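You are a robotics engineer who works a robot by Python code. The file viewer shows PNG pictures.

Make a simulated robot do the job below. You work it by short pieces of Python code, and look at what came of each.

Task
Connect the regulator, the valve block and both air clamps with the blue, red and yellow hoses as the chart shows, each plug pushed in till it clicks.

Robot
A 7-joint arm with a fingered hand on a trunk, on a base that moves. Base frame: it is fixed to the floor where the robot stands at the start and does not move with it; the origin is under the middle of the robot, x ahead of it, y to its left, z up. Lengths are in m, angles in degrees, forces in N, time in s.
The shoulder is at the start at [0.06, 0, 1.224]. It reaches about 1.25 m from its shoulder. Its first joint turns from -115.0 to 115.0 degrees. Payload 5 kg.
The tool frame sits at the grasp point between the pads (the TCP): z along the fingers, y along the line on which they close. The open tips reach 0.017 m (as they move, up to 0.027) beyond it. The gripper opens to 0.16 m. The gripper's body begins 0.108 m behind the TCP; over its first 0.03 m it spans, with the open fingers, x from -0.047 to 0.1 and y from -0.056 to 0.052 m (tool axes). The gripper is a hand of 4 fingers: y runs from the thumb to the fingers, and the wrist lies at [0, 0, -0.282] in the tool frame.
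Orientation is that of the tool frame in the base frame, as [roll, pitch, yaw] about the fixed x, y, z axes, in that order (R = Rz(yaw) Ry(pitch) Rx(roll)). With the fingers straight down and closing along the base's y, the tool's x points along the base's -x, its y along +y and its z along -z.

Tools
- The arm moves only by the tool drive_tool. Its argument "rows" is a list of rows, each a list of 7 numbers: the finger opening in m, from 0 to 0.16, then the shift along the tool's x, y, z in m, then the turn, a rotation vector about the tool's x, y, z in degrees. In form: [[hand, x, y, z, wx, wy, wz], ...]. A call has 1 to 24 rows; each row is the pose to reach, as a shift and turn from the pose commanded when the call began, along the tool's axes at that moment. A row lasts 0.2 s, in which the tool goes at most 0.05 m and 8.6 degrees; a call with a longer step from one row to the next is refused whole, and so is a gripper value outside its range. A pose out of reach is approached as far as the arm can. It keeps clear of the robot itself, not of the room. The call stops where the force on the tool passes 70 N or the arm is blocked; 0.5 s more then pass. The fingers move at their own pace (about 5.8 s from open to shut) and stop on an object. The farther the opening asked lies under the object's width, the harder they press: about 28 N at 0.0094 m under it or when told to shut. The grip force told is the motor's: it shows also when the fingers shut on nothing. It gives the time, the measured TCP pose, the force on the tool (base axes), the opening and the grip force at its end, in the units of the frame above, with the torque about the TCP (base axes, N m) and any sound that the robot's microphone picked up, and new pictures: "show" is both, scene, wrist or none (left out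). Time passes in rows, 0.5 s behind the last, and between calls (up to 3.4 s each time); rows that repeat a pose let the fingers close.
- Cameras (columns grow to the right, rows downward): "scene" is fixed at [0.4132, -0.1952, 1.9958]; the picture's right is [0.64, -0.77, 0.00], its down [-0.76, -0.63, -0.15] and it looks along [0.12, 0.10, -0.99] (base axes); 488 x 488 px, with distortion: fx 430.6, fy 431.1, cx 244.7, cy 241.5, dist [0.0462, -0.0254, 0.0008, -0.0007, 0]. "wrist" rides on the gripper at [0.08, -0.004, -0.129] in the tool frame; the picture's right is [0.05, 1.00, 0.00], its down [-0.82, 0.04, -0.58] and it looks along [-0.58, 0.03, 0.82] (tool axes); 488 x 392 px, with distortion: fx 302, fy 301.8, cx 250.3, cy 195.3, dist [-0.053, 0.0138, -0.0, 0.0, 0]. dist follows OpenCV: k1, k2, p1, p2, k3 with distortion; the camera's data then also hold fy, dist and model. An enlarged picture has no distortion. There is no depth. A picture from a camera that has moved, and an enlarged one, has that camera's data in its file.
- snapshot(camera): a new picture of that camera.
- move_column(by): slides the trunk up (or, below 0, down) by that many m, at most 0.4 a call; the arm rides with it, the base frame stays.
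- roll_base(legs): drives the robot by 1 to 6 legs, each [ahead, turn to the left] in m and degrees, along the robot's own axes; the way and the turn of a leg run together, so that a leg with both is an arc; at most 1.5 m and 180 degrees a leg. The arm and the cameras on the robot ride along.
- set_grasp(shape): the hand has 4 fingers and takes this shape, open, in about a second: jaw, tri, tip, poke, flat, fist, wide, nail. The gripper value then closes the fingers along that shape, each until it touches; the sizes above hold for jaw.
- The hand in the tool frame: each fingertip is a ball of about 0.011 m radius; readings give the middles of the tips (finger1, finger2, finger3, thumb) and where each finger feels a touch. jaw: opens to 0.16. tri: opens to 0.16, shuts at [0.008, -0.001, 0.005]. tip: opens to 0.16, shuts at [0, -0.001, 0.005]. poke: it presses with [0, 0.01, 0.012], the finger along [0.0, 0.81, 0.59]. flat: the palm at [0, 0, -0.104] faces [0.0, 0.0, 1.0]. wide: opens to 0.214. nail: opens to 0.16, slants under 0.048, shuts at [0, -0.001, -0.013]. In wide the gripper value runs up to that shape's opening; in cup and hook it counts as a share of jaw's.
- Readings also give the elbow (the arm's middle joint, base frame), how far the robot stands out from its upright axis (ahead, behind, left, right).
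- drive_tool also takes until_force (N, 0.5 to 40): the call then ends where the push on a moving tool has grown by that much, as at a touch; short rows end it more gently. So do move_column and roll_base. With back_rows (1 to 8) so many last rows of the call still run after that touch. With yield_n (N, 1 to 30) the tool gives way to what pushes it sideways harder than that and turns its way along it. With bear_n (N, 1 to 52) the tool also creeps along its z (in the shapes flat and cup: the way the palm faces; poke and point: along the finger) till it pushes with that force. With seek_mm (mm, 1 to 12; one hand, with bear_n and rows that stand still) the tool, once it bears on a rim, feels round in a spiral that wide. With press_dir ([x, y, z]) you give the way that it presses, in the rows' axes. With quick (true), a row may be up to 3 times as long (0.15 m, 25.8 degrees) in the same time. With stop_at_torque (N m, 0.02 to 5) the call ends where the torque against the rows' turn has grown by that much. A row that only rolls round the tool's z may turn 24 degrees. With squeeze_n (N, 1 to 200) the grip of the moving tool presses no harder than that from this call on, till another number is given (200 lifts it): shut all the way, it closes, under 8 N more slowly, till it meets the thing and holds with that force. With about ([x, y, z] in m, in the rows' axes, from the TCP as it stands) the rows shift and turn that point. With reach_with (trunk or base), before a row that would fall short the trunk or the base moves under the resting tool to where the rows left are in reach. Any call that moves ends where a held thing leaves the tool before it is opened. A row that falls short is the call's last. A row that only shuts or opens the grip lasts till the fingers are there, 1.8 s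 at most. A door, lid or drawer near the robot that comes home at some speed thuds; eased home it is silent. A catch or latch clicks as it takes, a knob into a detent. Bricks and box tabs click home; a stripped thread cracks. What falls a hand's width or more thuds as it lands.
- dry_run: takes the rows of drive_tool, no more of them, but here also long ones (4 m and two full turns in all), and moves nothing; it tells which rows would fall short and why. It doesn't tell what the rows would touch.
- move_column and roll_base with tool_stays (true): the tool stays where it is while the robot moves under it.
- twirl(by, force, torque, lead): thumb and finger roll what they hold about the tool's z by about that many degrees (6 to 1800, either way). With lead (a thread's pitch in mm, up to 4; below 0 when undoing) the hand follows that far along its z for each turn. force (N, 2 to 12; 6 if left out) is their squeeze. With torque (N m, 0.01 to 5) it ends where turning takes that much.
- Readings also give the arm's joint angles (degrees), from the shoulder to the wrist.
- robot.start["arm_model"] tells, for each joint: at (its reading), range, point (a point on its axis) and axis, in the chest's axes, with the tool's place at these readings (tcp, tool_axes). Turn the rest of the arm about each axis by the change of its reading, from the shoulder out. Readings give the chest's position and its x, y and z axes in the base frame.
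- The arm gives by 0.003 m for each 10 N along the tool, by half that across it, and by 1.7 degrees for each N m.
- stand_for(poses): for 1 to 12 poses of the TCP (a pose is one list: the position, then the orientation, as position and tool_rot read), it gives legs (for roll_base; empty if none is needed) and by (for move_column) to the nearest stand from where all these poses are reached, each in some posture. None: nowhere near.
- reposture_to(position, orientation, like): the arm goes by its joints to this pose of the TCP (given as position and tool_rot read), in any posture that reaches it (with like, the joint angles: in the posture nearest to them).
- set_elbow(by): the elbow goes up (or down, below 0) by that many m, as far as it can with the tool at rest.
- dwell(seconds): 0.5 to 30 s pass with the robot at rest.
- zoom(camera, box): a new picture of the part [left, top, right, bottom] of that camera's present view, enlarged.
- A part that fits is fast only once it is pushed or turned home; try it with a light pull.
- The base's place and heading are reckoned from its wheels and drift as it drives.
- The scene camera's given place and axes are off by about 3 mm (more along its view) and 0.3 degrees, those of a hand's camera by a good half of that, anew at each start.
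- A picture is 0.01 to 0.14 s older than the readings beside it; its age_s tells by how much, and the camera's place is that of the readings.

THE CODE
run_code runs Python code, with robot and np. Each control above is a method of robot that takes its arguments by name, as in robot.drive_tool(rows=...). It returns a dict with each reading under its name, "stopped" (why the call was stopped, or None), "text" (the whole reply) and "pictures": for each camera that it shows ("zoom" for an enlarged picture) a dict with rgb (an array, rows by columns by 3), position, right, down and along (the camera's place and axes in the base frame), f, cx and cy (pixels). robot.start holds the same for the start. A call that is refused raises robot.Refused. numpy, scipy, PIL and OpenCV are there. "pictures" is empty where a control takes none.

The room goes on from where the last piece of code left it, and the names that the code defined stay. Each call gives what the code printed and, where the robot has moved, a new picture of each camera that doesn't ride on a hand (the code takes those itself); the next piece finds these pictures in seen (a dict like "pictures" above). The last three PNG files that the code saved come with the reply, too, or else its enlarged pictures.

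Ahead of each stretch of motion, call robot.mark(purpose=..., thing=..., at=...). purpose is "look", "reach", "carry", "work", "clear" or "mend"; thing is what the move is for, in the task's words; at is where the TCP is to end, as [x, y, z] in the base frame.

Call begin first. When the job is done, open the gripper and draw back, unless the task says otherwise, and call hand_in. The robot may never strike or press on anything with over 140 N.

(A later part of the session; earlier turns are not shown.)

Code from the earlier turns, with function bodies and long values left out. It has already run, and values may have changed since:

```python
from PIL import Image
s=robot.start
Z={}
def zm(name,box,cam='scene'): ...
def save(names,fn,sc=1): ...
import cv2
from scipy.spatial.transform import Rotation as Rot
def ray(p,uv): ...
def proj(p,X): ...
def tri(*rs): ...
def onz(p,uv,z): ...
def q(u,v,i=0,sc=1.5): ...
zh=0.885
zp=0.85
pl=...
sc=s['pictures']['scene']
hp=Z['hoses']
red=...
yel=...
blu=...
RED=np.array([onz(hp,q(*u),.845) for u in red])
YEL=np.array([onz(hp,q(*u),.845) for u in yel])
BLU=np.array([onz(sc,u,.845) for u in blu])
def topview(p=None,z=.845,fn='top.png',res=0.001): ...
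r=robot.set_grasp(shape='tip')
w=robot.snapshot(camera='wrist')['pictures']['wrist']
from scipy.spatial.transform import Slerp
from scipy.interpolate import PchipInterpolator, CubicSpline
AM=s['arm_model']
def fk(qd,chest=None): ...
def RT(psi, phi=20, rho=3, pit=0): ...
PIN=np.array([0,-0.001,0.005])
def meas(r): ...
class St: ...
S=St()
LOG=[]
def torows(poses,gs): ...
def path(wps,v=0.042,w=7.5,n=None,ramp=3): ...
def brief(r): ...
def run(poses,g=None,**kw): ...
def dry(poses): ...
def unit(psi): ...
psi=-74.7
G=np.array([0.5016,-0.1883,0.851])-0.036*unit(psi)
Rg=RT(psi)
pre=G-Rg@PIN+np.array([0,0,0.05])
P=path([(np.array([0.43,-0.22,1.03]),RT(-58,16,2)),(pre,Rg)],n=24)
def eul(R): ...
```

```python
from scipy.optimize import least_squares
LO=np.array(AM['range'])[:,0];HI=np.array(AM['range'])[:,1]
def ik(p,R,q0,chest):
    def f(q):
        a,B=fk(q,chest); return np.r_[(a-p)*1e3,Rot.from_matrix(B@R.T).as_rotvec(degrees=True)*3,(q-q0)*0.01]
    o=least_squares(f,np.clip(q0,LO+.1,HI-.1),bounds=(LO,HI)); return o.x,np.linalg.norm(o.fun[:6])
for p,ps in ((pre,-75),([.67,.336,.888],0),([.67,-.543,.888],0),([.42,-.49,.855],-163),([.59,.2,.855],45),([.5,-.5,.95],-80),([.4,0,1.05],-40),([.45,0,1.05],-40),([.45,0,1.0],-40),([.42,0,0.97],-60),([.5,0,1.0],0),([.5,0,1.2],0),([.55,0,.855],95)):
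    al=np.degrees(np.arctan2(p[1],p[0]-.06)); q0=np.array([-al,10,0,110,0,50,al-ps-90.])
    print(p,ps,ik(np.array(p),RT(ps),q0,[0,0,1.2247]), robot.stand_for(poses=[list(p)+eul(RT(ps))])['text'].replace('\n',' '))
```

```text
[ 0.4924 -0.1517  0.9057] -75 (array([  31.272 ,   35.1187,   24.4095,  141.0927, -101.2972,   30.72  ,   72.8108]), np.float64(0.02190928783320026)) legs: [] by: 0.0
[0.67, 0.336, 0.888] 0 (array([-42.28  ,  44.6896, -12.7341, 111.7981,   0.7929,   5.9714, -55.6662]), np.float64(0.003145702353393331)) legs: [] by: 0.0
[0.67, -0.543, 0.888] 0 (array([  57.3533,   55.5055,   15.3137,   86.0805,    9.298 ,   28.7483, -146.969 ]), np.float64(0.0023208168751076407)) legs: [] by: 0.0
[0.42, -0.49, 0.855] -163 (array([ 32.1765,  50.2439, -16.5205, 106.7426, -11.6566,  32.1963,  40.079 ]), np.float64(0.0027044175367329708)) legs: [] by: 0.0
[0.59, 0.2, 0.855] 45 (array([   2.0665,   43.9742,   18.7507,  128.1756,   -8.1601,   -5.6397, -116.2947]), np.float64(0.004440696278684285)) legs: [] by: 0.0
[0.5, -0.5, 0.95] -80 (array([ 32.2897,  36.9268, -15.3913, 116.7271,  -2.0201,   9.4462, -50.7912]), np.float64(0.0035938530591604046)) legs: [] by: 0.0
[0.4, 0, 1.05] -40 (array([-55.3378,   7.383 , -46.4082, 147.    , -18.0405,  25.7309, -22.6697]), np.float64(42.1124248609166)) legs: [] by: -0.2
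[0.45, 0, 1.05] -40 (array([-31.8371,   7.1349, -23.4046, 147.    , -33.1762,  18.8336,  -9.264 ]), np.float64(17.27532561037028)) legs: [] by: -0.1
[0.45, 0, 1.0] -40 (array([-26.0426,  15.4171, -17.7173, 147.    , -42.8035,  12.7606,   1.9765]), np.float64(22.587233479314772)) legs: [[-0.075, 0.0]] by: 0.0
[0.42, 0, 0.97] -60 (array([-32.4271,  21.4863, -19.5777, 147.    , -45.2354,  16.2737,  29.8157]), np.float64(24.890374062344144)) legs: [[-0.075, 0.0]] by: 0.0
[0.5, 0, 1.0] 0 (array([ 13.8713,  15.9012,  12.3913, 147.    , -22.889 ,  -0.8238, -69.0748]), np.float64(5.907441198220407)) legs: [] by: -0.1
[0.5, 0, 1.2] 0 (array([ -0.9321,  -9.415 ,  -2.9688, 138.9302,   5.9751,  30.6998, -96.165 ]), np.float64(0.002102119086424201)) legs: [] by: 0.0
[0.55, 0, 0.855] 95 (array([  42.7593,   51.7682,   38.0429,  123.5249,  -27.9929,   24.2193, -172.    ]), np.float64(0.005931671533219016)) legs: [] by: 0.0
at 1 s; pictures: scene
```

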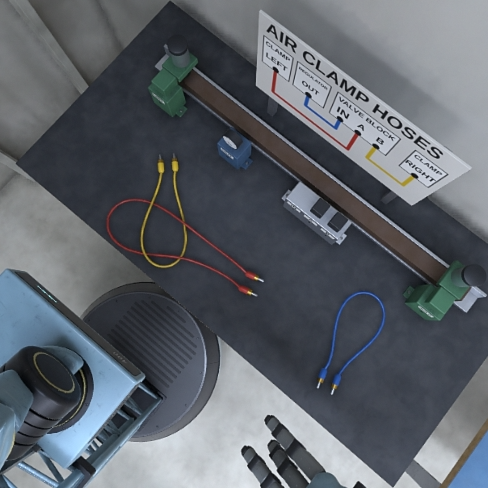

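```python
def ikp(p,R,ps,cz):
    al=np.degrees(np.arctan2(p[1],p[0]-.06)); q0=np.array([-al,10,0,110,0,40,al-ps-90.])
    def f(q):
        a,B=fk(q,[0,0,cz]); return np.r_[(a-p)*1e3,Rot.from_matrix(B@R.T).as_rotvec(degrees=True)*3,q[2]*0.02]
    o=least_squares(f,np.clip(q0,LO+.1,HI-.1),bounds=(LO,HI)); return o.x.round(0),round(np.linalg.norm(o.fun[:6]),1)
for cz in (1.0,0.94):
  print(cz)
  for p,ps in (([.49,-.15,.855],-75),([.45,-.16,.855],-75),([.67,.336,.888],0),([.67,-.543,.888],0),([.65,-.13,.888],0),([.42,-.49,.855],-163),([.59,.2,.855],45),([.5,-.5,.95],-80),([.45,0,1.05],-40),([.45,0,1.0],-40),([.42,0,0.97],-60),([.5,0,1.0],0),([.55,0,1.2],0),([.55,0,.855],95)):
    print(p,ps,*ikp(np.array(p),RT(ps),ps,cz))
for z in (1.0,1.1,1.2): print(onz(sc,(10,270),z),onz(sc,(145,378),z),onz(sc,(163,395),z))
```

```text
1.0
[0.49, -0.15, 0.855] -75 [  9.   8.  -0. 140. -41.  27.  13.] 0.0
[0.45, -0.16, 0.855] -75 [ 11.   5.  -0. 144. -42.  25.  12.] 0.0
[0.67, 0.336, 0.888] 0 [-32.  24.  -0. 110. -17.  29. -44.] 0.0
[0.67, -0.543, 0.888] 0 [  47.   39.    0.   84.   23.   48. -151.] 0.0
[0.65, -0.13, 0.888] 0 [  16.   16.    0.  123.   20.   24. -123.] 0.0
[0.42, -0.49, 0.855] -163 [ 45.  29.  -0. 106. -24.  54.  44.] 0.0
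[0.59, 0.2, 0.855] 45 [ -14.   16.    0.  128.   33.   23. -149.] 0.0
[0.5, -0.5, 0.95] -80 [ 45.  17.  -0. 111. -16.  35. -43.] 0.0
[0.45, 0, 1.05] -40 [-10. -18.  -0. 135. -18.  49. -30.] 2.3
[0.45, 0, 1.0] -40 [ -9. -15.  -0. 140. -20.  41. -26.] 0.0
[0.42, 0, 0.97] -60 [-14. -13.  -0. 143. -27.  45.   3.] 0.0
[0.5, 0, 1.0] 0 [  2. -11.   0. 137.   6.  35. -96.] 0.0
[0.55, 0, 1.2] 0 [  2. -13.   0. 112.   4.  61. -93.] 0.0
[0.55, 0, 0.855] 95 [  63.   36.   66.  123.  -18.   47. -172.] 0.0
0.94
[0.49, -0.15, 0.855] -75 [  9.   2.  -0. 137. -31.  34.   2.] 0.0
[0.45, -0.16, 0.855] -75 [ 11.  -2.  -0. 141. -32.  33.  -0.] 0.0
[0.67, 0.336, 0.888] 0 [-32.  20.  -0. 107. -14.  35. -47.] 0.0
[0.67, -0.543, 0.888] 0 [  47.   36.    0.   81.   21.   53. -148.] 0.0
[0.65, -0.13, 0.888] 0 [  16.   11.    0.  120.   16.   31. -118.] 0.0
[0.42, -0.49, 0.855] -163 [ 45.  25.  -0. 104. -22.  60.  41.] 0.0
[0.59, 0.2, 0.855] 45 [ -14.   11.    0.  125.   25.   30. -141.] 0.0
[0.5, -0.5, 0.95] -80 [ 45.  14.  -0. 107. -14.  42. -46.] 0.0
[0.45, 0, 1.05] -40 [-10. -18.  -0. 127. -16.  60. -32.] 13.0
[0.45, 0, 1.0] -40 [-10. -18.  -0. 134. -17.  51. -30.] 4.5
[0.42, 0, 0.97] -60 [-14. -18.   0. 138. -23.  54.  -2.] 0.0
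[0.5, 0, 1.0] 0 [  2. -15.   0. 132.   5.  43. -95.] 0.0
[0.55, 0, 1.2] 0 [  2. -13.   0. 105.   4.  68. -92.] 0.0
[0.55, 0, 0.855] 95 [  69.   33.   74.  121.  -15.   54. -172.] 0.0
[0.1408 0.2761 1.    ] [ 0.1564 -0.1205  1.    ] [ 0.1546 -0.175   1.    ]
[0.1682 0.2287 1.1   ] [ 0.1822 -0.128   1.1   ] [ 0.1806 -0.177   1.1   ]
[0.1955 0.1814 1.2   ] [ 0.208  -0.1355  1.2   ] [ 0.2066 -0.179   1.2   ]
at 1 s; pictures: none, as the robot has not moved
```

```python
robot.mark(purpose='reach',thing='red hose plug',at=list(map(float,G-Rg@PIN)))
r=robot.move_column(by=-0.22); S.p=S.p+np.array([0,0,-0.22]); brief(r); print(r['chest position'])
P=path([(np.array([0.44,-0.22,0.965]),RT(-58,16,2)),(pre,Rg)],n=23)
r=run(P,0.028,show='wrist'); w=r['pictures']['wrist']; print({k:v for k,v in w.items() if k!='rgb'}); print(r['chest position'])
W={'r1pre':w}
zm('r1pre',[150,60,350,220],'wrist')
save([w['rgb'],'r1pre'],'a.png',1.5)
```

```text
t 4.2 stopped None | pos [ 0.2704 -0.4678  1.0094] err mm [ 0.9 -1.4 -0.9] rot err [ 0.   0.1 -0.1] | F [-0.1, -0.3, 0.5] T [0.02, 0.02, -0.01] open 0.1598 grip 0.1
   joints [97.5, 7.3, 34.3, 115.4, -4.8, 58.7, -150.9] tips [0.0007, 0.0903, 0.0063] [0.0003, -0.0927, 0.004] fk err [-0.1207  0.3427 -0.1466]
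[-0.0008, -0.0, 1.0041]
t 9.4 stopped None | pos [ 0.493  -0.1512  0.9044] err mm [ 0.6246  0.5278 -1.3444] rot err [-0.15  0.05  0.26] | F [0.0, 0.7, -0.2] T [0.0, -0.03, 0.02] open 0.0292 grip 0.1
   joints [76.8, 10.4, 72.3, 137.3, -47.2, 39.0, 16.7] tips [0.0, 0.0239, 0.0057] [0.0004, -0.027, 0.004] fk err [-0.5184  0.473  -0.4994]
    {"joints allow a turn about the tool's z of": [100.0, -210.0]}
{'position': array([ 0.4513, -0.0403,  0.998 ]), 'right': array([0.9483, 0.3153, 0.0338]), 'down': array([ 0.1529, -0.5478,  0.8225]), 'along': array([ 0.2779, -0.7749, -0.5677]), 'f': 302.0, 'cx': 250.3, 'cy': 195.3, 'fy': 301.8, 'dist': array([-0.053 ,  0.0138, -0.    ,  0.    ,  0.    ]), 'model': 'radial', 'age_s': 0.112}
[-0.0007, -0.0, 1.004]
at 9 s; pictures: scene, a.png
```

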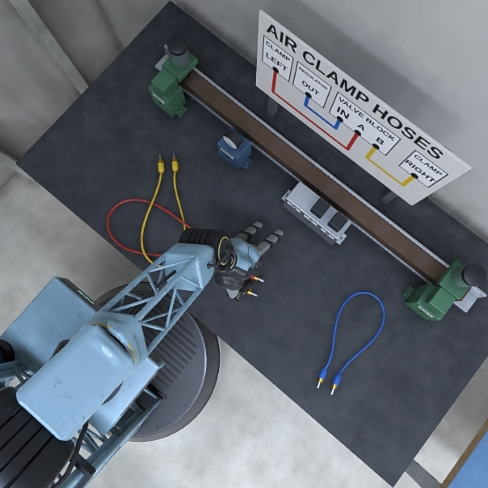

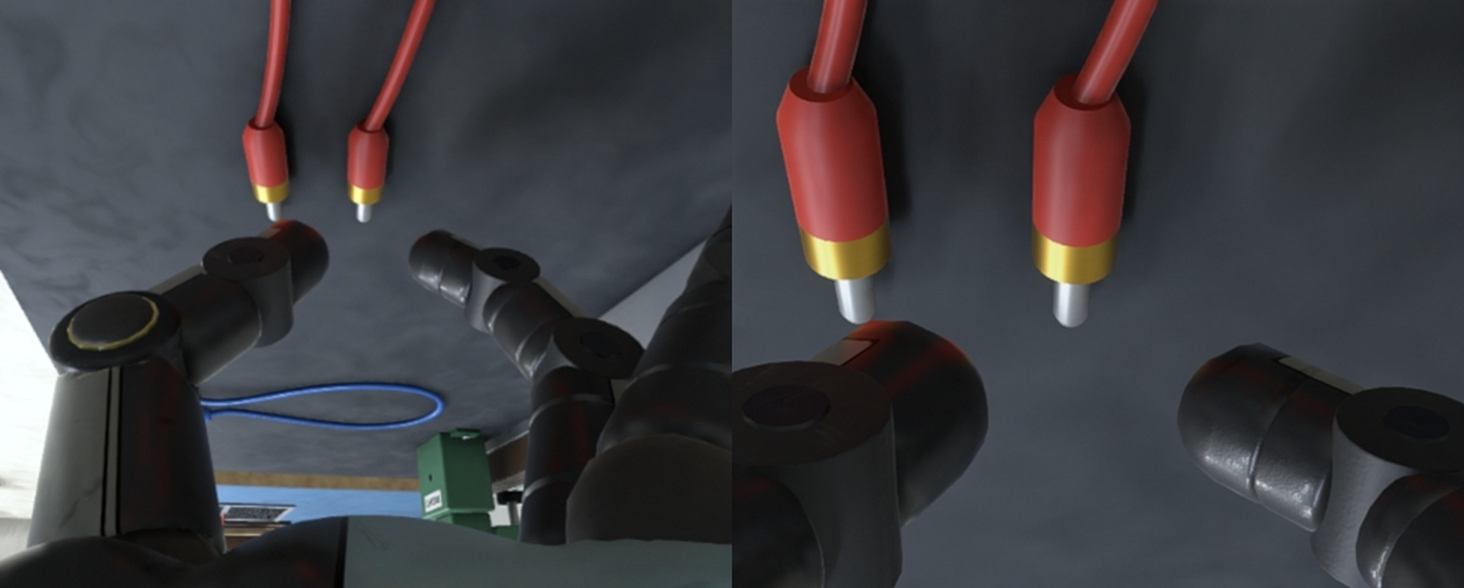

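```python
from scipy.ndimage import map_coordinates, gaussian_filter
def camR(p): return np.array([p['right'],p['down'],p['along']]).T
for p,(tp,tR) in ((s['pictures']['wrist'],(np.array([0.2695,-0.4664,1.2303]),RT(0,0,0))),(w,(S.p,S.R))):
    print(tR.T@(p['position']-tp)); print(tR.T@camR(p))
def toolplane(p,uv,x=0):
    o,d=ray(p,uv);o=S.R.T@(o-S.p);d=S.R.T@d;return o+d*(x-o[0])/d[0]
for uv,x in (((245,258),.013),((110,320),.016),((505,263),.011),((597,342),.012),((296,252),0),((438,260),0)): print(toolplane(w,q(*uv),x))
DIM=dict(rp=.0035,rb=.0085,rc=.0086,rr=.0052,Lp=.015,Lc=.009,Lb=.031,Lr=.038)
def plugpts(cam,c,a,D,parts):
    # c: middle of the collar's front face, a: axis to the tip. returns points, tangents, part ids
    o=np.array(cam['position']);v=o-c;vp=v-a*(v@a);dist=np.linalg.norm(vp);e1=vp/dist;e2=np.cross(a,e1)
    X=[];T=[];I=[]
    def sil(r,s0,s1,n,i):
        th=np.arccos(r/dist)
        for sg in(1,-1):
            for t in np.linspace(s0,s1,n): X.append(c+a*t+r*(np.cos(th)*e1+sg*np.sin(th)*e2));T.append(a*sg);I.append(i)
    def arc(r,t,lim,n,i,lo=0):
        for th in np.radians(np.linspace(-lim,lim,n)):
            if abs(th)>=np.radians(lo): X.append(c+a*t+r*(np.cos(th)*e1+np.sin(th)*e2));T.append(-np.sin(th)*e1+np.cos(th)*e2);I.append(i)
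    if 'b' in parts: sil(D['rb'],-D['Lb']+.001,-D['Lc']-.001,16,0)
    if 'c' in parts: sil(D['rc'],-D['Lc']+.001,-.0015,6,1)
    if 'p' in parts: sil(D['rp'],.005,.011,6,2)
    if 'm' in parts: arc(D['rb'],-D['Lc'],70,20,3)
    if 'f' in parts: arc(D['rc'],-D.get('ch',.001),70,20,4)
    if 'r' in parts: arc(D['rr'],-D['Lr'],110,20,5)
    return np.array(X),np.array(T),np.array(I)
def edges(cam,X,T,rng):
    im=cam.get('_sm')
    if im is None: im=cam['_sm']=gaussian_filter(cam['rgb'].astype(float),(0.8,0.8,0))
    u=proj(cam,X);t=proj(cam,X+T*1e-4)-u;t/=np.linalg.norm(t,axis=1)[:,None];n=np.c_[-t[:,1],t[:,0]]
    k=np.arange(-rng-1,rng+1.01,.25);pts=u[:,None]+n[:,None]*k[None,:,None]
    val=np.stack([map_coordinates(im[...,ch],[pts[...,1],pts[...,0]],order=3,mode='nearest') for ch in range(3)],-1)
    g=np.linalg.norm(val[:,4:]-val[:,:-4],axis=2);kk=k[2:-2];j=(g*np.exp(-.5*(kk/(rng*1.2))**2)).argmax(1)
    return u+n*kk[j][:,None],n,g[np.arange(len(j)),j]
def axv(ps,pt): ps,pt=np.radians([ps,pt]);return np.array([np.cos(ps)*np.cos(pt),np.sin(ps)*np.cos(pt),np.sin(pt)])
def fitplug(cams,c,ps,pt=0,free=(),fix=(),rngs=(12,8,5,3,2,2),D0=None,fn=None,verbose=True):
    D=dict(D0 or DIM);x0=np.r_[np.array(c)*1e3,ps,pt,[D[k]*1e3 for k in free]];x=x0.copy()
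    def un(x): d=dict(D);d.update({k:v/1e3 for k,v in zip(free,x[5:])});return x[:3]/1e3,axv(x[3],x[4]),d
    for rng in rngs:
        E=[edges(cam,*plugpts(cam,*un(x),parts)[:2],rng) for cam,parts in cams]
        def f(x):
            o=[((proj(cam,plugpts(cam,*un(x),parts)[0])-e)*n).sum(1)*np.clip(g/12,0,1) for (cam,parts),(e,n,g) in zip(cams,E)]
            return np.concatenate(o+[(x-x0)*0.01,[(x[i]-x0[i])*300 for i in fix]])
        o=least_squares(f,x,loss='cauchy' if rng<6 else 'soft_l1',f_scale=max(.5,rng/5));x=o.x
    c,a,d=un(x)
    if verbose: print('collar',c,'head %.2f pitch %.2f'%(x[3],x[4]),'medres %.2f'%np.median(abs(o.fun)),{k:round(d[k]*1e3,2) for k in free})
    if fn:
        ims=[]
        for cam,parts in cams:
            im=cv2.resize(cam['rgb'],None,fx=2,fy=2,interpolation=cv2.INTER_CUBIC)
            for u in proj(cam,np.vstack([plugpts(cam,c,a,d,parts)[0],c+a*d['Lp']])): cv2.circle(im,tuple(int(round(v*2+.5)) for v in u),1,(0,255,0),-1)
            ims.append(im)
        save(ims,fn)
    return c,x[3],x[4],d
c0=np.array([0.5016,-0.1883,0.85])-0.015*unit(psi)
o=fitplug([(Z['rp'],'bcpmr')],c0,psi,free=('rb','rc','rp','Lr'),fix=(2,4),rngs=(3,2,2))
zm('r1z',[205,72,285,152],'wrist')
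DIM['ch']=.001
o=fitplug([(Z['r1pre'],'bcpmfr')],c0,psi)
o=fitplug([(Z['r1z'],'bcpmfr')],o[0],o[1],0,free=('rc','rp','Lr','rr','ch'),fn='a.png',rngs=(8,5,3,2,2))
```

```text
[ 0.0798 -0.0031 -0.1297]
[[ 0.0516 -0.816  -0.5757]
 [ 0.9986  0.0414  0.0308]
 [-0.0012 -0.5765  0.8171]]
[ 0.0795 -0.0054 -0.1275]
[[ 0.057  -0.8153 -0.5762]
 [ 0.9983  0.046   0.0338]
 [-0.0011 -0.5772  0.8166]]
[ 0.013  -0.0379 -0.0192]
[ 0.016  -0.0592 -0.0522]
[ 0.011   0.0376 -0.0117]
[ 0.012   0.0511 -0.0478]
[ 0.     -0.0281  0.0075]
[0.     0.0209 0.0067]
collar [ 0.4968 -0.1716  0.85  ] head -74.36 pitch 0.00 medres 0.18 {'rb': np.float64(8.05), 'rc': np.float64(7.64), 'rp': np.float64(2.83), 'Lr': np.float64(34.92)}
collar [ 0.4996 -0.1838  0.8351] head -75.21 pitch -0.76 medres 0.23 {}
collar [ 0.4992 -0.1823  0.8354] head -75.35 pitch -0.47 medres 0.03 {'rc': np.float64(8.43), 'rp': np.float64(2.57), 'Lr': np.float64(36.49), 'rr': np.float64(5.29), 'ch': np.float64(-0.69)}
at 9 s; pictures: a.png
```

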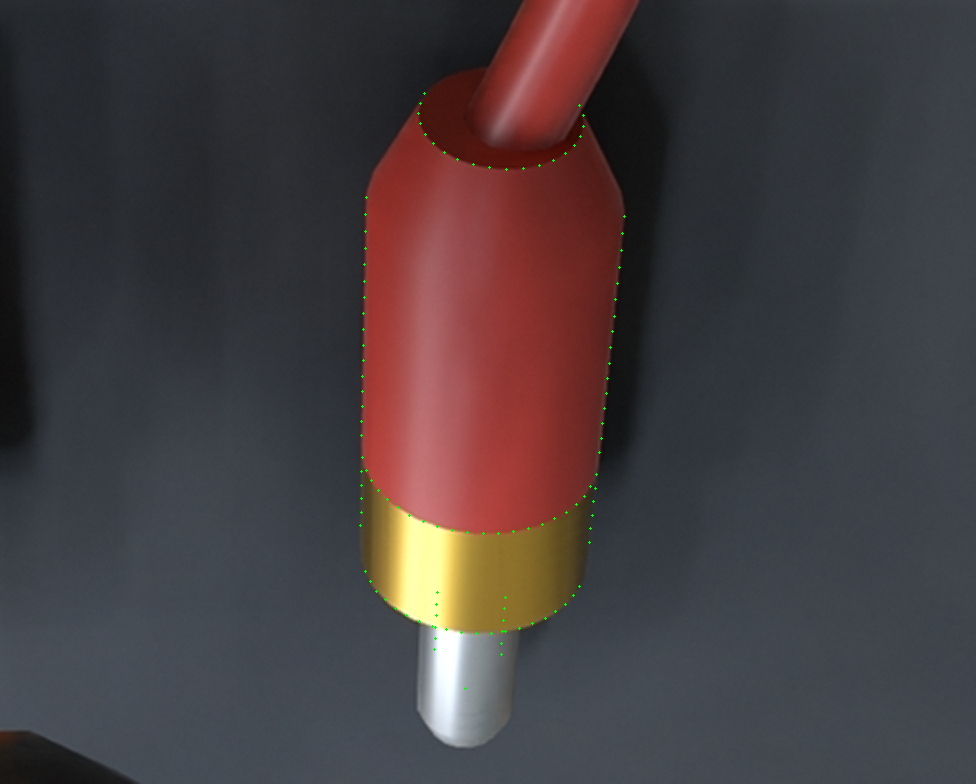

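```python
for p,rr in ((s['pictures']['wrist'],s),(w,S.r)):
    tp,tR=meas(rr); print(tR.T@(p['position']-tp),Rot.from_matrix(tR.T@camR(p)).as_euler('xyz',degrees=True))
    tp,tR=fk(rr['joint angles'],rr['chest position']); print('fk',tR.T@(p['position']-tp),Rot.from_matrix(tR.T@camR(p)).as_euler('xyz',degrees=True))
k=8/8.5
DIM=dict(rp=.0035,rb=.008,rc=.008,rr=.005,Lp=.016,Lc=.010,Lb=.029,Lr=.036,ch=.001)
c1=w['position']+(o[0]-w['position'])*k+.0015*unit(psi)
o1=fitplug([(Z['r1z'],'bcmfr')],c1,-75.3,0,free=('rc','Lr','rr','ch'),fn='a.png',rngs=(8,5,3,2,2))
o2=fitplug([(Z['rp'],'bm')],c0,psi,free=('rb',),fix=(2,4),rngs=(4,3,2,2),fn='b.png')
print(tri((w['position'],(o1[0]-w['position'])/np.linalg.norm(o1[0]-w['position'])),(sc['position'],(o2[0]-sc['position'])/np.linalg.norm(o2[0]-sc['position']))))
o3=fitplug([(Z['r1pre'],'bcmfr')],o1[0]+[-.041,-.0105,0],-75.3,0)
for n in('Y1','Y2','BL','BR','R2'):
    p,a,b=pl[n];A=onz(Z[p],a,.848);B=onz(Z[p],b,.848);d=A-B;h=np.degrees(np.arctan2(d[1],d[0]))
    print(n,end=' ');oo=fitplug([(Z[p],'bm')],A-.016*unit(h),h,free=('rb',),fix=(2,4),rngs=(4,3,2,2)); print('   pin',np.linalg.norm(A-oo[0]))
```

```text
[ 0.0786 -0.0028 -0.131 ] [-35.3059   0.0663  86.9424]
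fk [ 0.0799 -0.0026 -0.1293] [-35.2459   0.0259  87.1238]
[ 0.0785 -0.0056 -0.1289] [-35.1406   0.0594  87.0127]
fk [ 0.0786 -0.0045 -0.1279] [-35.1854   0.0297  87.0013]
collar [ 0.4967 -0.1754  0.8449] head -75.32 pitch -0.56 medres 0.03 {'rc': np.float64(7.94), 'Lr': np.float64(35.87), 'rr': np.float64(4.96), 'ch': np.float64(0.88)}
collar [ 0.4967 -0.1726  0.85  ] head -75.37 pitch 0.00 medres 0.01 {'rb': np.float64(8.06)}
(array([ 0.4964, -0.1727,  0.8479]), array([0.0005, 0.0005]))
collar [ 0.4563 -0.1855  0.8455] head -75.69 pitch -0.94 medres 0.03 {}
Y1 collar [0.5789 0.2435 0.848 ] head 45.36 pitch 0.00 medres 0.00 {'rb': np.float64(8.04)}
   pin 0.016791715927196915
Y2 collar [0.6065 0.2162 0.848 ] head 45.25 pitch 0.00 medres 0.00 {'rb': np.float64(8.01)}
   pin 0.01690258310677977
BL collar [ 0.3928 -0.4595  0.848 ] head -163.98 pitch -0.00 medres 0.00 {'rb': np.float64(8.02)}
   pin 0.016686441927441686
BR collar [ 0.4033 -0.496   0.848 ] head -163.92 pitch 0.00 medres 0.00 {'rb': np.float64(8.04)}
   pin 0.016677045815756655
R2 collar [ 0.4562 -0.1831  0.848 ] head -75.35 pitch 0.00 medres 0.01 {'rb': np.float64(8.1)}
   pin 0.016341957753200843
at 9 s; pictures: a.png, b.png
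```

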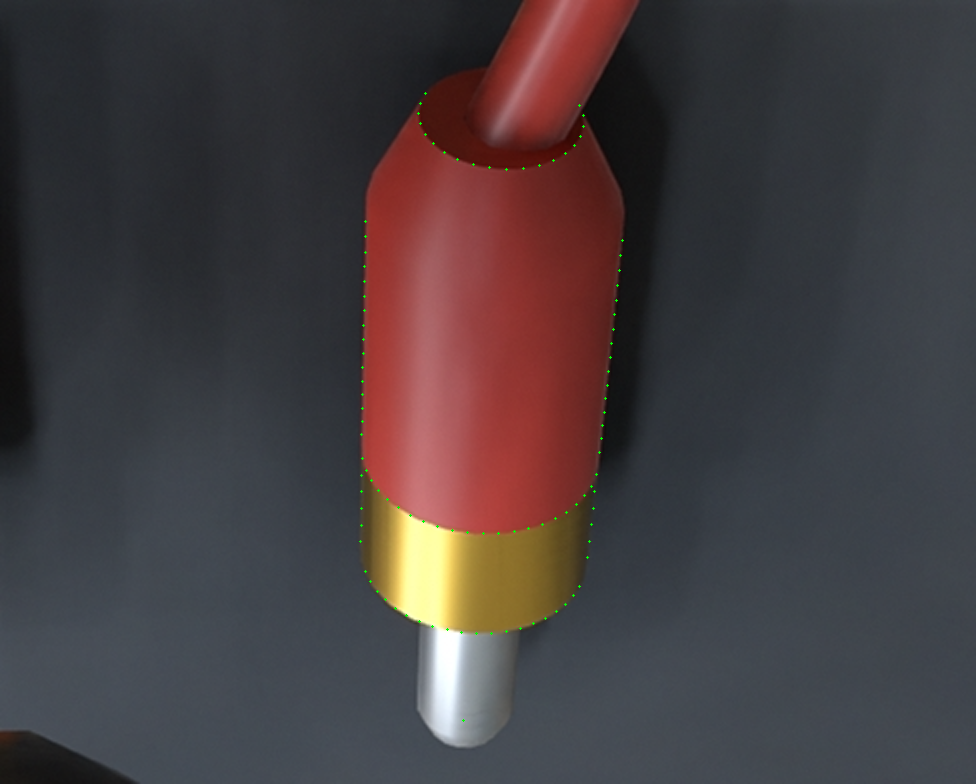

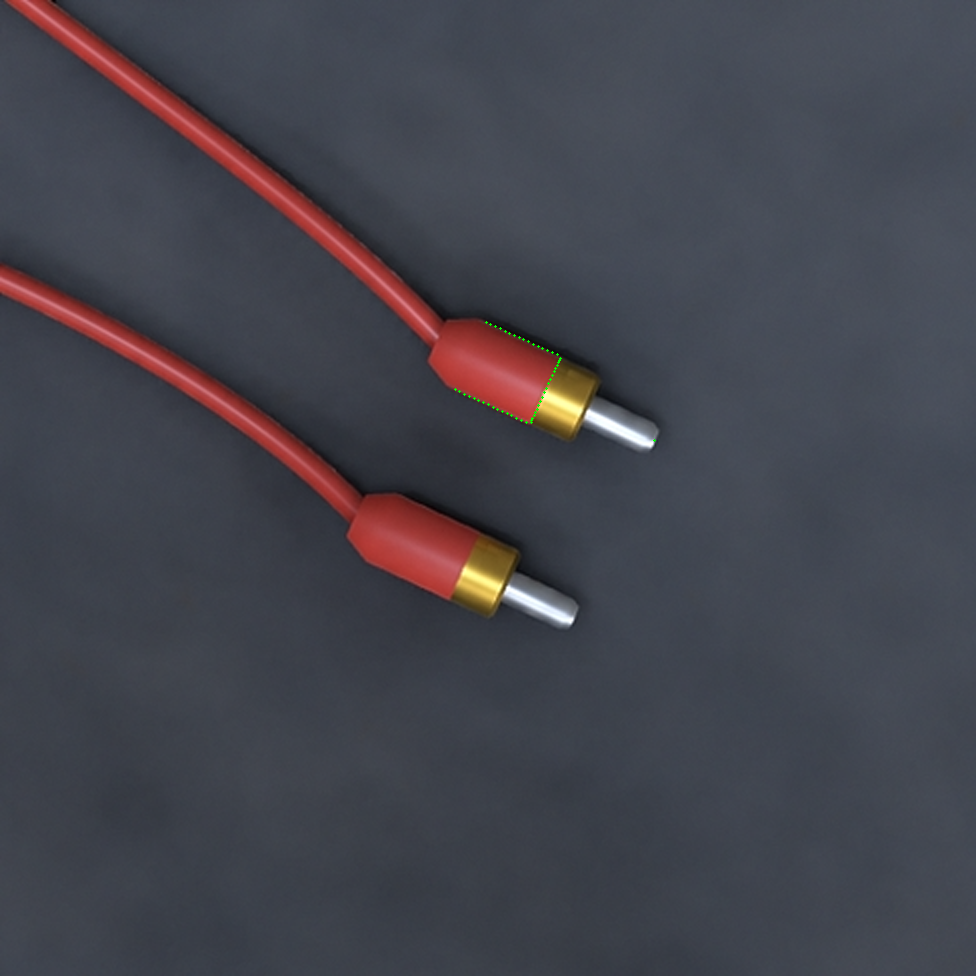

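```python
DIM.update(rp=.0032,Lp=.0165,ch=.0009)
EXT=[(np.array([0.0798,-0.0031,-0.1297]),RT(0,0,0).T@camR(s['pictures']['wrist'])),(S.R.T@(w['position']-S.p),S.R.T@camR(w))]
def addext(p): EXT.append((S.R.T@(p['position']-S.p),S.R.T@camR(p)))
CP=np.array([0.0798,-0.0041,-0.1288]); CR=Rot.from_matrix([e[1] for e in EXT]).mean().as_matrix()
def wcam(p,pose=None):
    tp,tR=pose or (S.p,S.R); p=dict(p);R=tR@CR;p.update(position=tp+tR@CP,right=R[:,0],down=R[:,1],along=R[:,2]);return p
def wzoom(X,half=40,name=None):
    u=proj(wcam(W['r1pre']),X); b=[int(u[0]-half*1.245),int(u[1]-half),int(u[0]+half*1.245),int(u[1]+half)]
    b=[max(b[0],0),max(b[1],0),min(b[2],488),min(b[3],392)]
    p=wcam(robot.zoom(camera='wrist',box=b)['pictures']['zoom'])
    if name: Z[name]=p
    return p
c,h,_,_=fitplug([(wcam(Z['r1z']),'bcmfr')],o1[0],-75.3,0)
def left(ps): return unit(ps+90)
Rg=RT(h); G=c-0.020*unit(h); G[2]=c[2]+0.003
tg=G+0.0028*left(h)-Rg@PIN
hs=[.045,.04,.035,.03,.025,.02,.015,.011,.008,.006,.0045,.003,.002,.001,0,-.001,-.002,-.003,-.004,-.005]
off=S.p-tg; off[2]=0
P=[(tg+[0,0,z]+off*max(0,(z-.025)/.025),Rg) for z in hs]
r=run(P,0.025,until_force=3,show='wrist'); print(r['text']); print('tg',tg)
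save([r['pictures']['wrist']['rgb'],wzoom(G,70)['rgb']],'a.png',1.5)
```

```text
collar [ 0.4976 -0.1745  0.8458] head -75.44 pitch -0.77 medres 0.02 {}
t 12.2 stopped stopped in row 11: the force on the tool changed by as much as was asked; the commanded pose now lies on the row's line, as far along as the tool got | pos [ 0.4962 -0.1526  0.862 ] err mm [0. 0. 0.] rot err [0. 0. 0.] | F [0.3, -0.1, 1.5] T [-0.02, 0.0, 0.01] open 0.0237 grip 0.1
   joints [65.7, 17.1, 62.6, 138.6, -59.3, 39.3, 29.9] tips [0.0005, 0.0232, 0.0065] [-0.0005, -0.025, 0.0036] fk err [-1.2254  0.0251  0.4552]
    {'touch': [None, None, None, [0.0081, -0.028, 0.019]], "joints allow a turn about the tool's z of": [20.0, -220.0], 'stopped in row 11': "the force on the tool changed by as much as was asked; the commanded pose now lies on the row's line, as far along as the tool got"}
time_s: 12.2
position: [0.4962, -0.1526, 0.862]
tool_rot: [176.9, 20.1, 103.6]
wrist_force: [0.3, -0.1, 1.5]
ft_torque: [-0.02, 0.0, 0.01]
opening: 0.0237
grasp_force: 0.1
shape: tip
fingertips: [[0.0305, 0.1246, -0.0151], [0.0005, 0.0232, 0.0065], [-0.0305, 0.1257, -0.015], [-0.0005, -0.025, 0.0036]]
touch: [-, -, -, [0.0081, -0.028, 0.019]]
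joint angles: [65.7, 17.1, 62.6, 138.6, -59.3, 39.3, 29.9]
elbow: [0.1643, -0.136, 1.4743]
joints allow a turn about the tool's z of: [20.0, -220.0]
trunk travel left (down, up): [-0.359, 0.631]
robot x, y, heading: [0.0011, 0.0003, 0.2]
stands out: [0.638, 0.31, 0.35, 0.35]
chest position: [-0.0008, 0.0001, 1.004]
chest axes: [[1.0, 0.0, 0.0], [0.0, 1.0, 0.0], [0.0, 0.0, 1.0]]
stopped in row 11: the force on the tool changed by as much as was asked; the commanded pose now lies on the row's line, as far along as the tool got
tg [ 0.4955 -0.1526  0.8535]
at 12 s; pictures: scene, a.png
```

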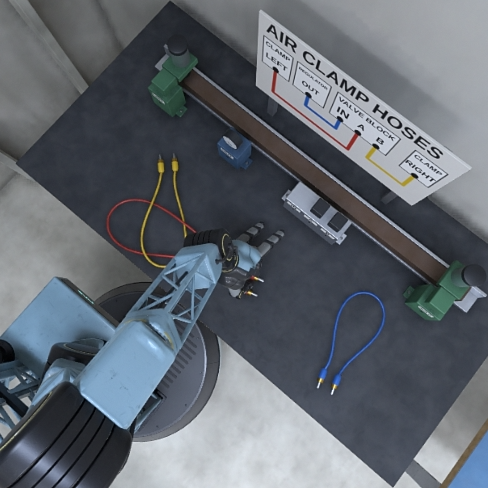

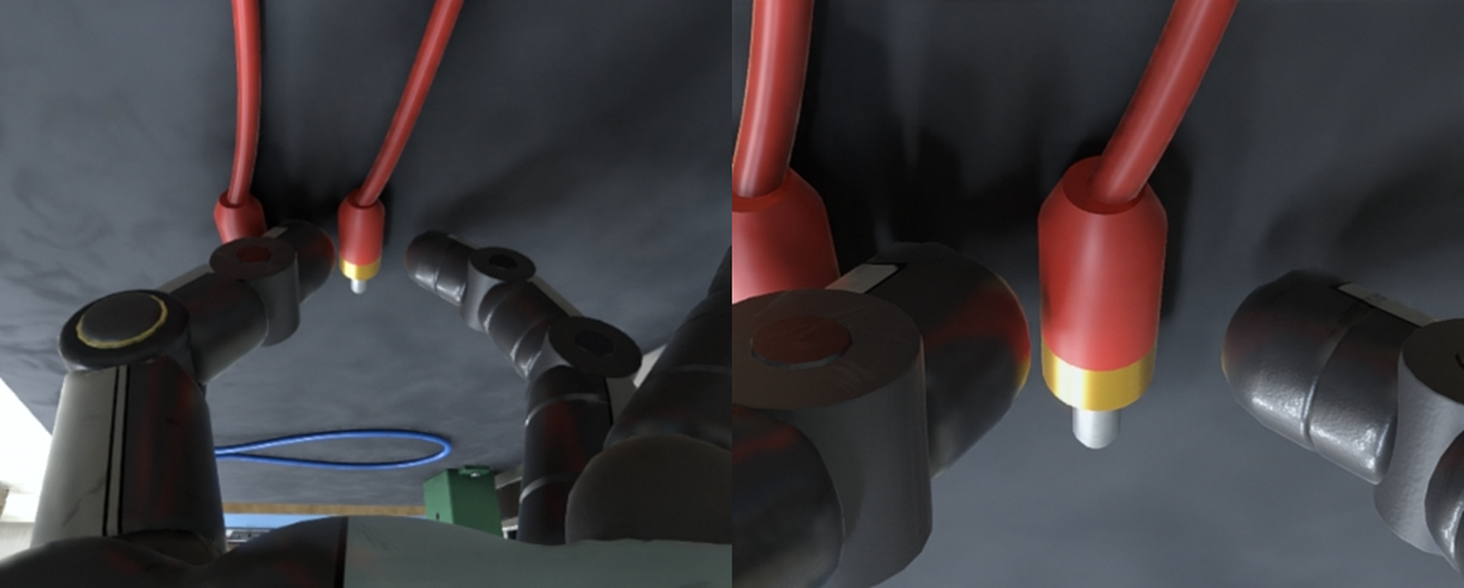

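```python
S.p=np.array([tg[0],tg[1],0.8622]); S.R=Rg; addext(r['pictures']['wrist']); print(EXT[-1][0])
p=wzoom(G,45); c,h,pt,_=fitplug([(p,'bcmfr')],c,h,0)
print('in tool',S.R.T@(c-0.02*unit(h)-S.p))
def circ(cam,X,rad):
    v=X-cam['position'];v/=np.linalg.norm(v);e1=np.cross(v,[0,0,1]);e1/=np.linalg.norm(e1);e2=np.cross(v,e1)
    th=np.linspace(0,2*np.pi,60)[:,None];return proj(cam,X+rad*(np.cos(th)*e1+np.sin(th)*e2))
ims=[]
for i in(3,1):
    X=S.p+S.R@np.array(r['fingertips'][i]); p=wzoom(X,42)
    im=(255*(p['rgb']/255.)**.5).astype(np.uint8).copy()
    for u in circ(p,X,.011): cv2.circle(im,(int(u[0]),int(u[1])),1,(0,255,0),-1)
    u=proj(p,S.p+S.R@np.array(r['touch'][3])); cv2.circle(im,(int(u[0]),int(u[1])),3,(255,255,0),-1)
    ims.append(im)
save(ims,'a.png',1.5)
zm('h',[205,230,295,320]); save(['h'],'b.png',1.8)
```

```text
[ 0.0808 -0.0037 -0.1285]
collar [ 0.497  -0.1747  0.8447] head -75.29 pitch -0.65 medres 0.01 {}
in tool [ 0.0043 -0.0051  0.0168]
at 12 s; pictures: a.png, b.png
```

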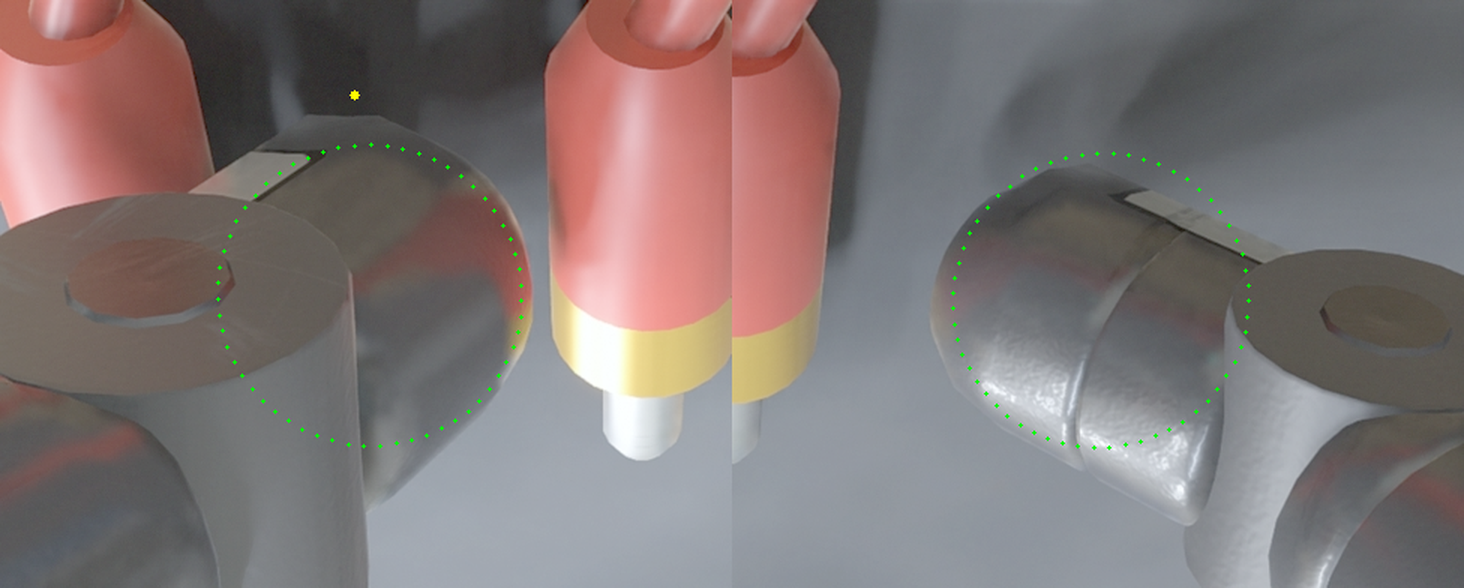

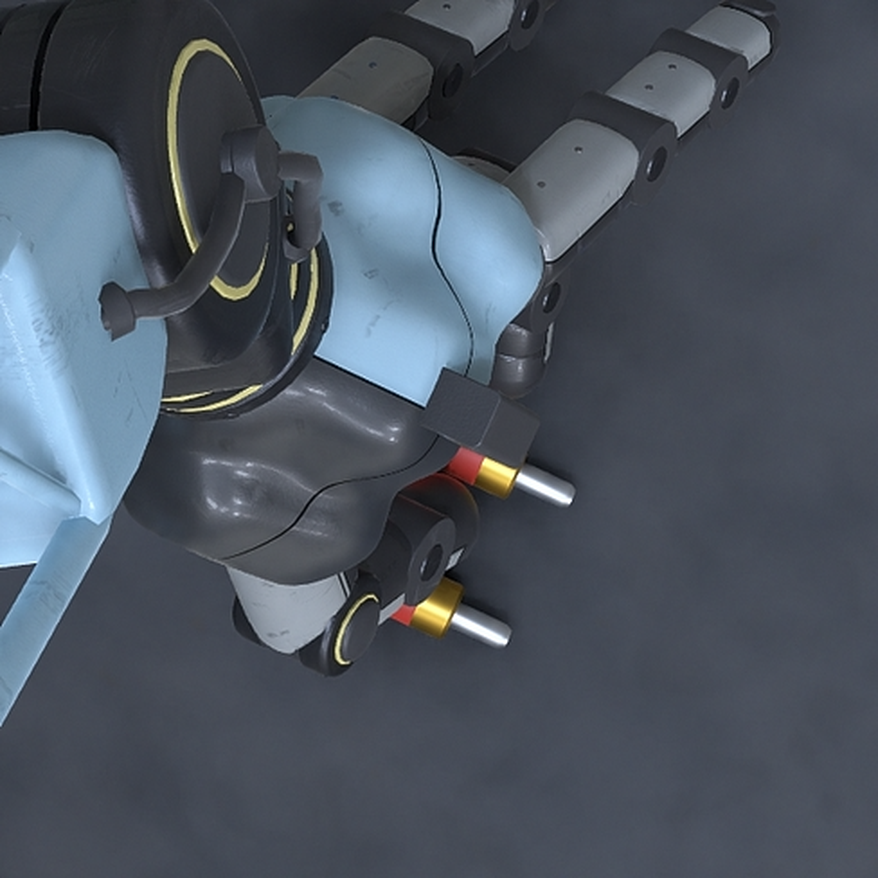

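```python
p0=S.p.copy()
P=[(p0-left(h)*d,Rg) for d in (.0017,.0033,.0033,.0033,.0033,.0033)]
r=run(P,0.0)
def inhand(c_t=None,a_t=None,fn=None,parts='bcmfr',rngs=(14,10,6,4,2,2)):
    c=S.p+S.R@(S.ct if c_t is None else c_t); a=S.R@(S.at if a_t is None else a_t)
    p=wzoom(c-a*.015,45,'ih')
    c,h,pt,_=fitplug([(p,parts)],c,np.degrees(np.arctan2(a[1],a[0])),np.degrees(np.arcsin(a[2])),fn=fn,rngs=rngs)
    S.ct=S.R.T@(c-S.p);S.at=S.R.T@axv(h,pt)
    m=(np.array(S.r['fingertips'][1])+S.r['fingertips'][3])/2; d=S.ct-m
    print('   in tool: collar',S.ct,'axis',S.at,'ahead %.1f'%(d@S.at*1e3),'off',(d-S.at*(d@S.at))*1e3)
    return c,h,pt
inhand(S.R.T@(c-S.p),S.R.T@unit(h),fn='a.png')
```

```text
t 13.8 stopped None | pos [ 0.4926 -0.1535  0.8615] err mm [ 0.2464 -0.0408 -0.7   ] rot err [-0.12 -0.04  0.04] | F [-0.4, 0.2, 2.3] T [-0.01, 0.03, -0.03] open 0.0039 grip 4.8
   joints [66.3, 16.5, 62.8, 139.1, -59.0, 38.7, 29.6] tips [0.0002, 0.0139, 0.007] [-0.0003, -0.0164, 0.0039] fk err [-1.3188  0.2301  0.4257]
    {'mean force': [-0.13, -0.13, 0.69], 'touch': [None, [0.0006, 0.0069, 0.0108], None, [0.0013, -0.0064, 0.0088]], "joints allow a turn about the tool's z of": [30.0, -220.0]}
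collar [ 0.4971 -0.1754  0.8442] head -75.63 pitch -0.44 medres 0.10 {}
   in tool: collar [-0.015  -0.0019  0.0245] axis [-0.9371 -0.0037  0.349 ] ahead 20.7 off [ 4.4144 -0.5385 11.8479]
at 14 s; pictures: scene, a.png
```

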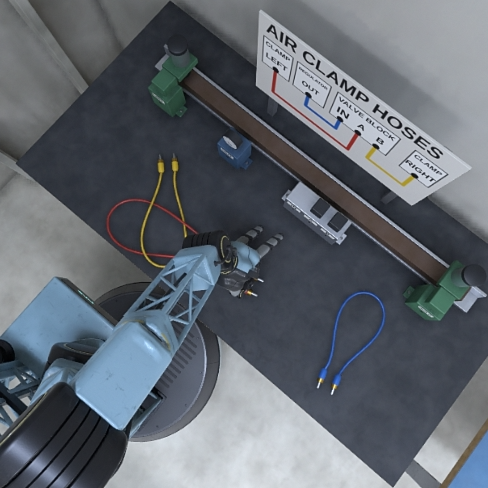

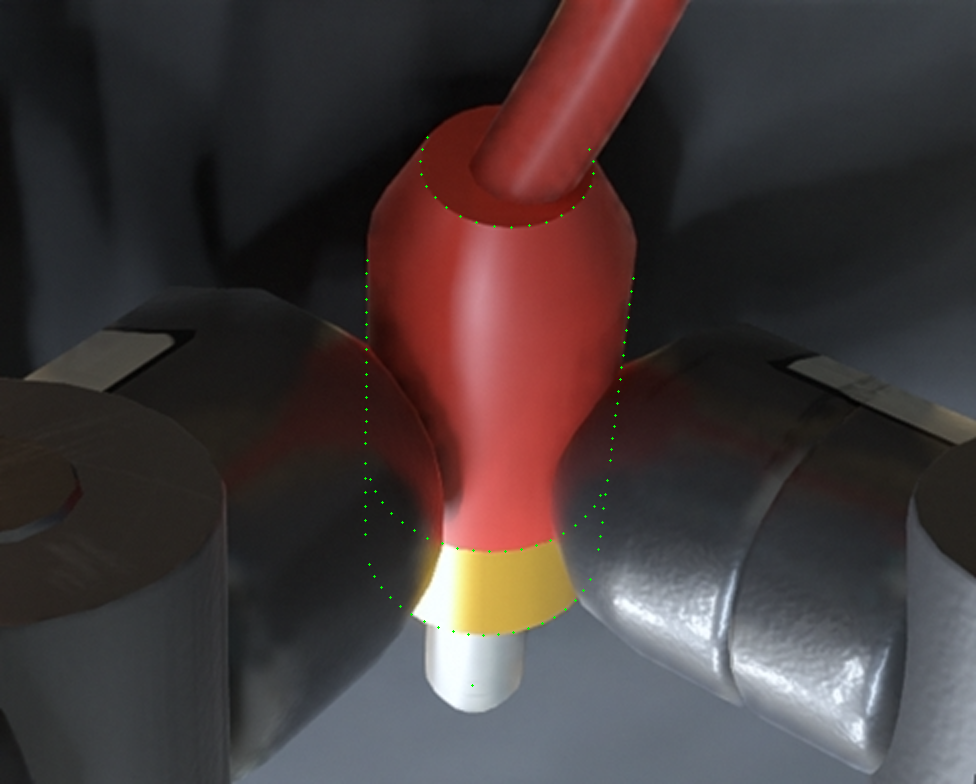

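```python
G=c-0.020*unit(h); Rn=RT(h,0,0); top=np.array([G[0],G[1],0.892])
robot.mark(purpose='mend',thing='red hose plug',at=list(map(float,top)))
p0=S.p.copy()
P=[(p0+[0,0,min(.001*(i+1),.002)],Rg) for i in range(12)]+path([(top,Rn)],n=7)
r=run(P,0.10)
r=robot.set_grasp(shape='nail'); S.r=r; brief(r); print(r['fingertips'])
P=path([(top-[0,0,.015],Rn)],n=24)
r=run(P,0.028,show='wrist'); addext(r['pictures']['wrist']); print(EXT[-1][0],r['fingertips'])
def tipsview(fn='b.png'):
    ims=[]
    for i in(3,1):
        X=S.p+S.R@np.array(S.r['fingertips'][i]); p=wzoom(X,48)
        im=(255*(p['rgb']/255.)**.5).astype(np.uint8).copy()
        for u in circ(p,X,.011): cv2.circle(im,(int(u[0]),int(u[1])),1,(0,255,0),-1)
        for t in S.r.get('touch',[]):
            if t: u=proj(p,S.p+S.R@np.array(t)); cv2.circle(im,(int(u[0]),int(u[1])),3,(255,255,0),-1)
        ims.append(im)
    save(ims,fn,1.5)
save([r['pictures']['wrist']['rgb']],'a.png',2); tipsview()
```

```text
t 20.3 stopped None | pos [ 0.4925 -0.1551  0.8922] err mm [0.5771 0.2107 0.2   ] rot err [-0.1  -0.03 -0.11] | F [-1.1, -0.1, 0.2] T [0.01, 0.0, 0.03] open 0.0982 grip 0.0
   joints [84.2, 26.2, 76.2, 129.6, -34.8, 49.2, 0.2] tips [-0.0005, 0.0594, 0.007] [-0.0001, -0.0631, 0.0038] fk err [-1.0646  0.6972 -0.2648]
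    {"joints allow a turn about the tool's z of": [120.0, -210.0]}
t 21.2 stopped None | pos [ 0.4925 -0.1554  0.8922] err mm [ 0.5771 -0.0893  0.2   ] rot err [-0.1  -0.03 -0.11] | F [0.1, -0.2, 0.2] T [-0.03, 0.0, 0.02] open 0.16 grip 0.0
   joints [84.2, 26.2, 76.1, 129.6, -34.8, 49.2, 0.2] tips [0.0002, 0.0909, 0.007] [0.0009, -0.0911, 0.0046] fk err [-1.4938 -0.0872 -0.5833]
[[0.0295, 0.1246, -0.0153], [0.0002, 0.0909, 0.007], [-0.0298, 0.1247, -0.0147], [0.0009, -0.0911, 0.0046]]
t 28.8 stopped None | pos [ 0.4916 -0.1544  0.8771] err mm [-0.3229  0.9107  0.1   ] rot err [-0.1  -0.03 -0.11] | F [0.3, -0.3, -0.2] T [-0.02, 0.0, 0.01] open 0.0287 grip 0.1
   joints [81.9, 27.0, 73.5, 130.2, -36.4, 47.7, 1.6] tips [0.0003, 0.0239, -0.0117] [0.0008, -0.0283, -0.0146] fk err [-0.9481 -0.0734 -0.0178]
    {"joints allow a turn about the tool's z of": [110.0, -210.0]}
[ 0.0805 -0.0037 -0.1288] [[0.0295, 0.1246, -0.0153], [0.0003, 0.0239, -0.0117], [-0.0298, 0.1247, -0.0147], [0.0008, -0.0283, -0.0146]]
at 29 s; pictures: scene, a.png, b.png
```

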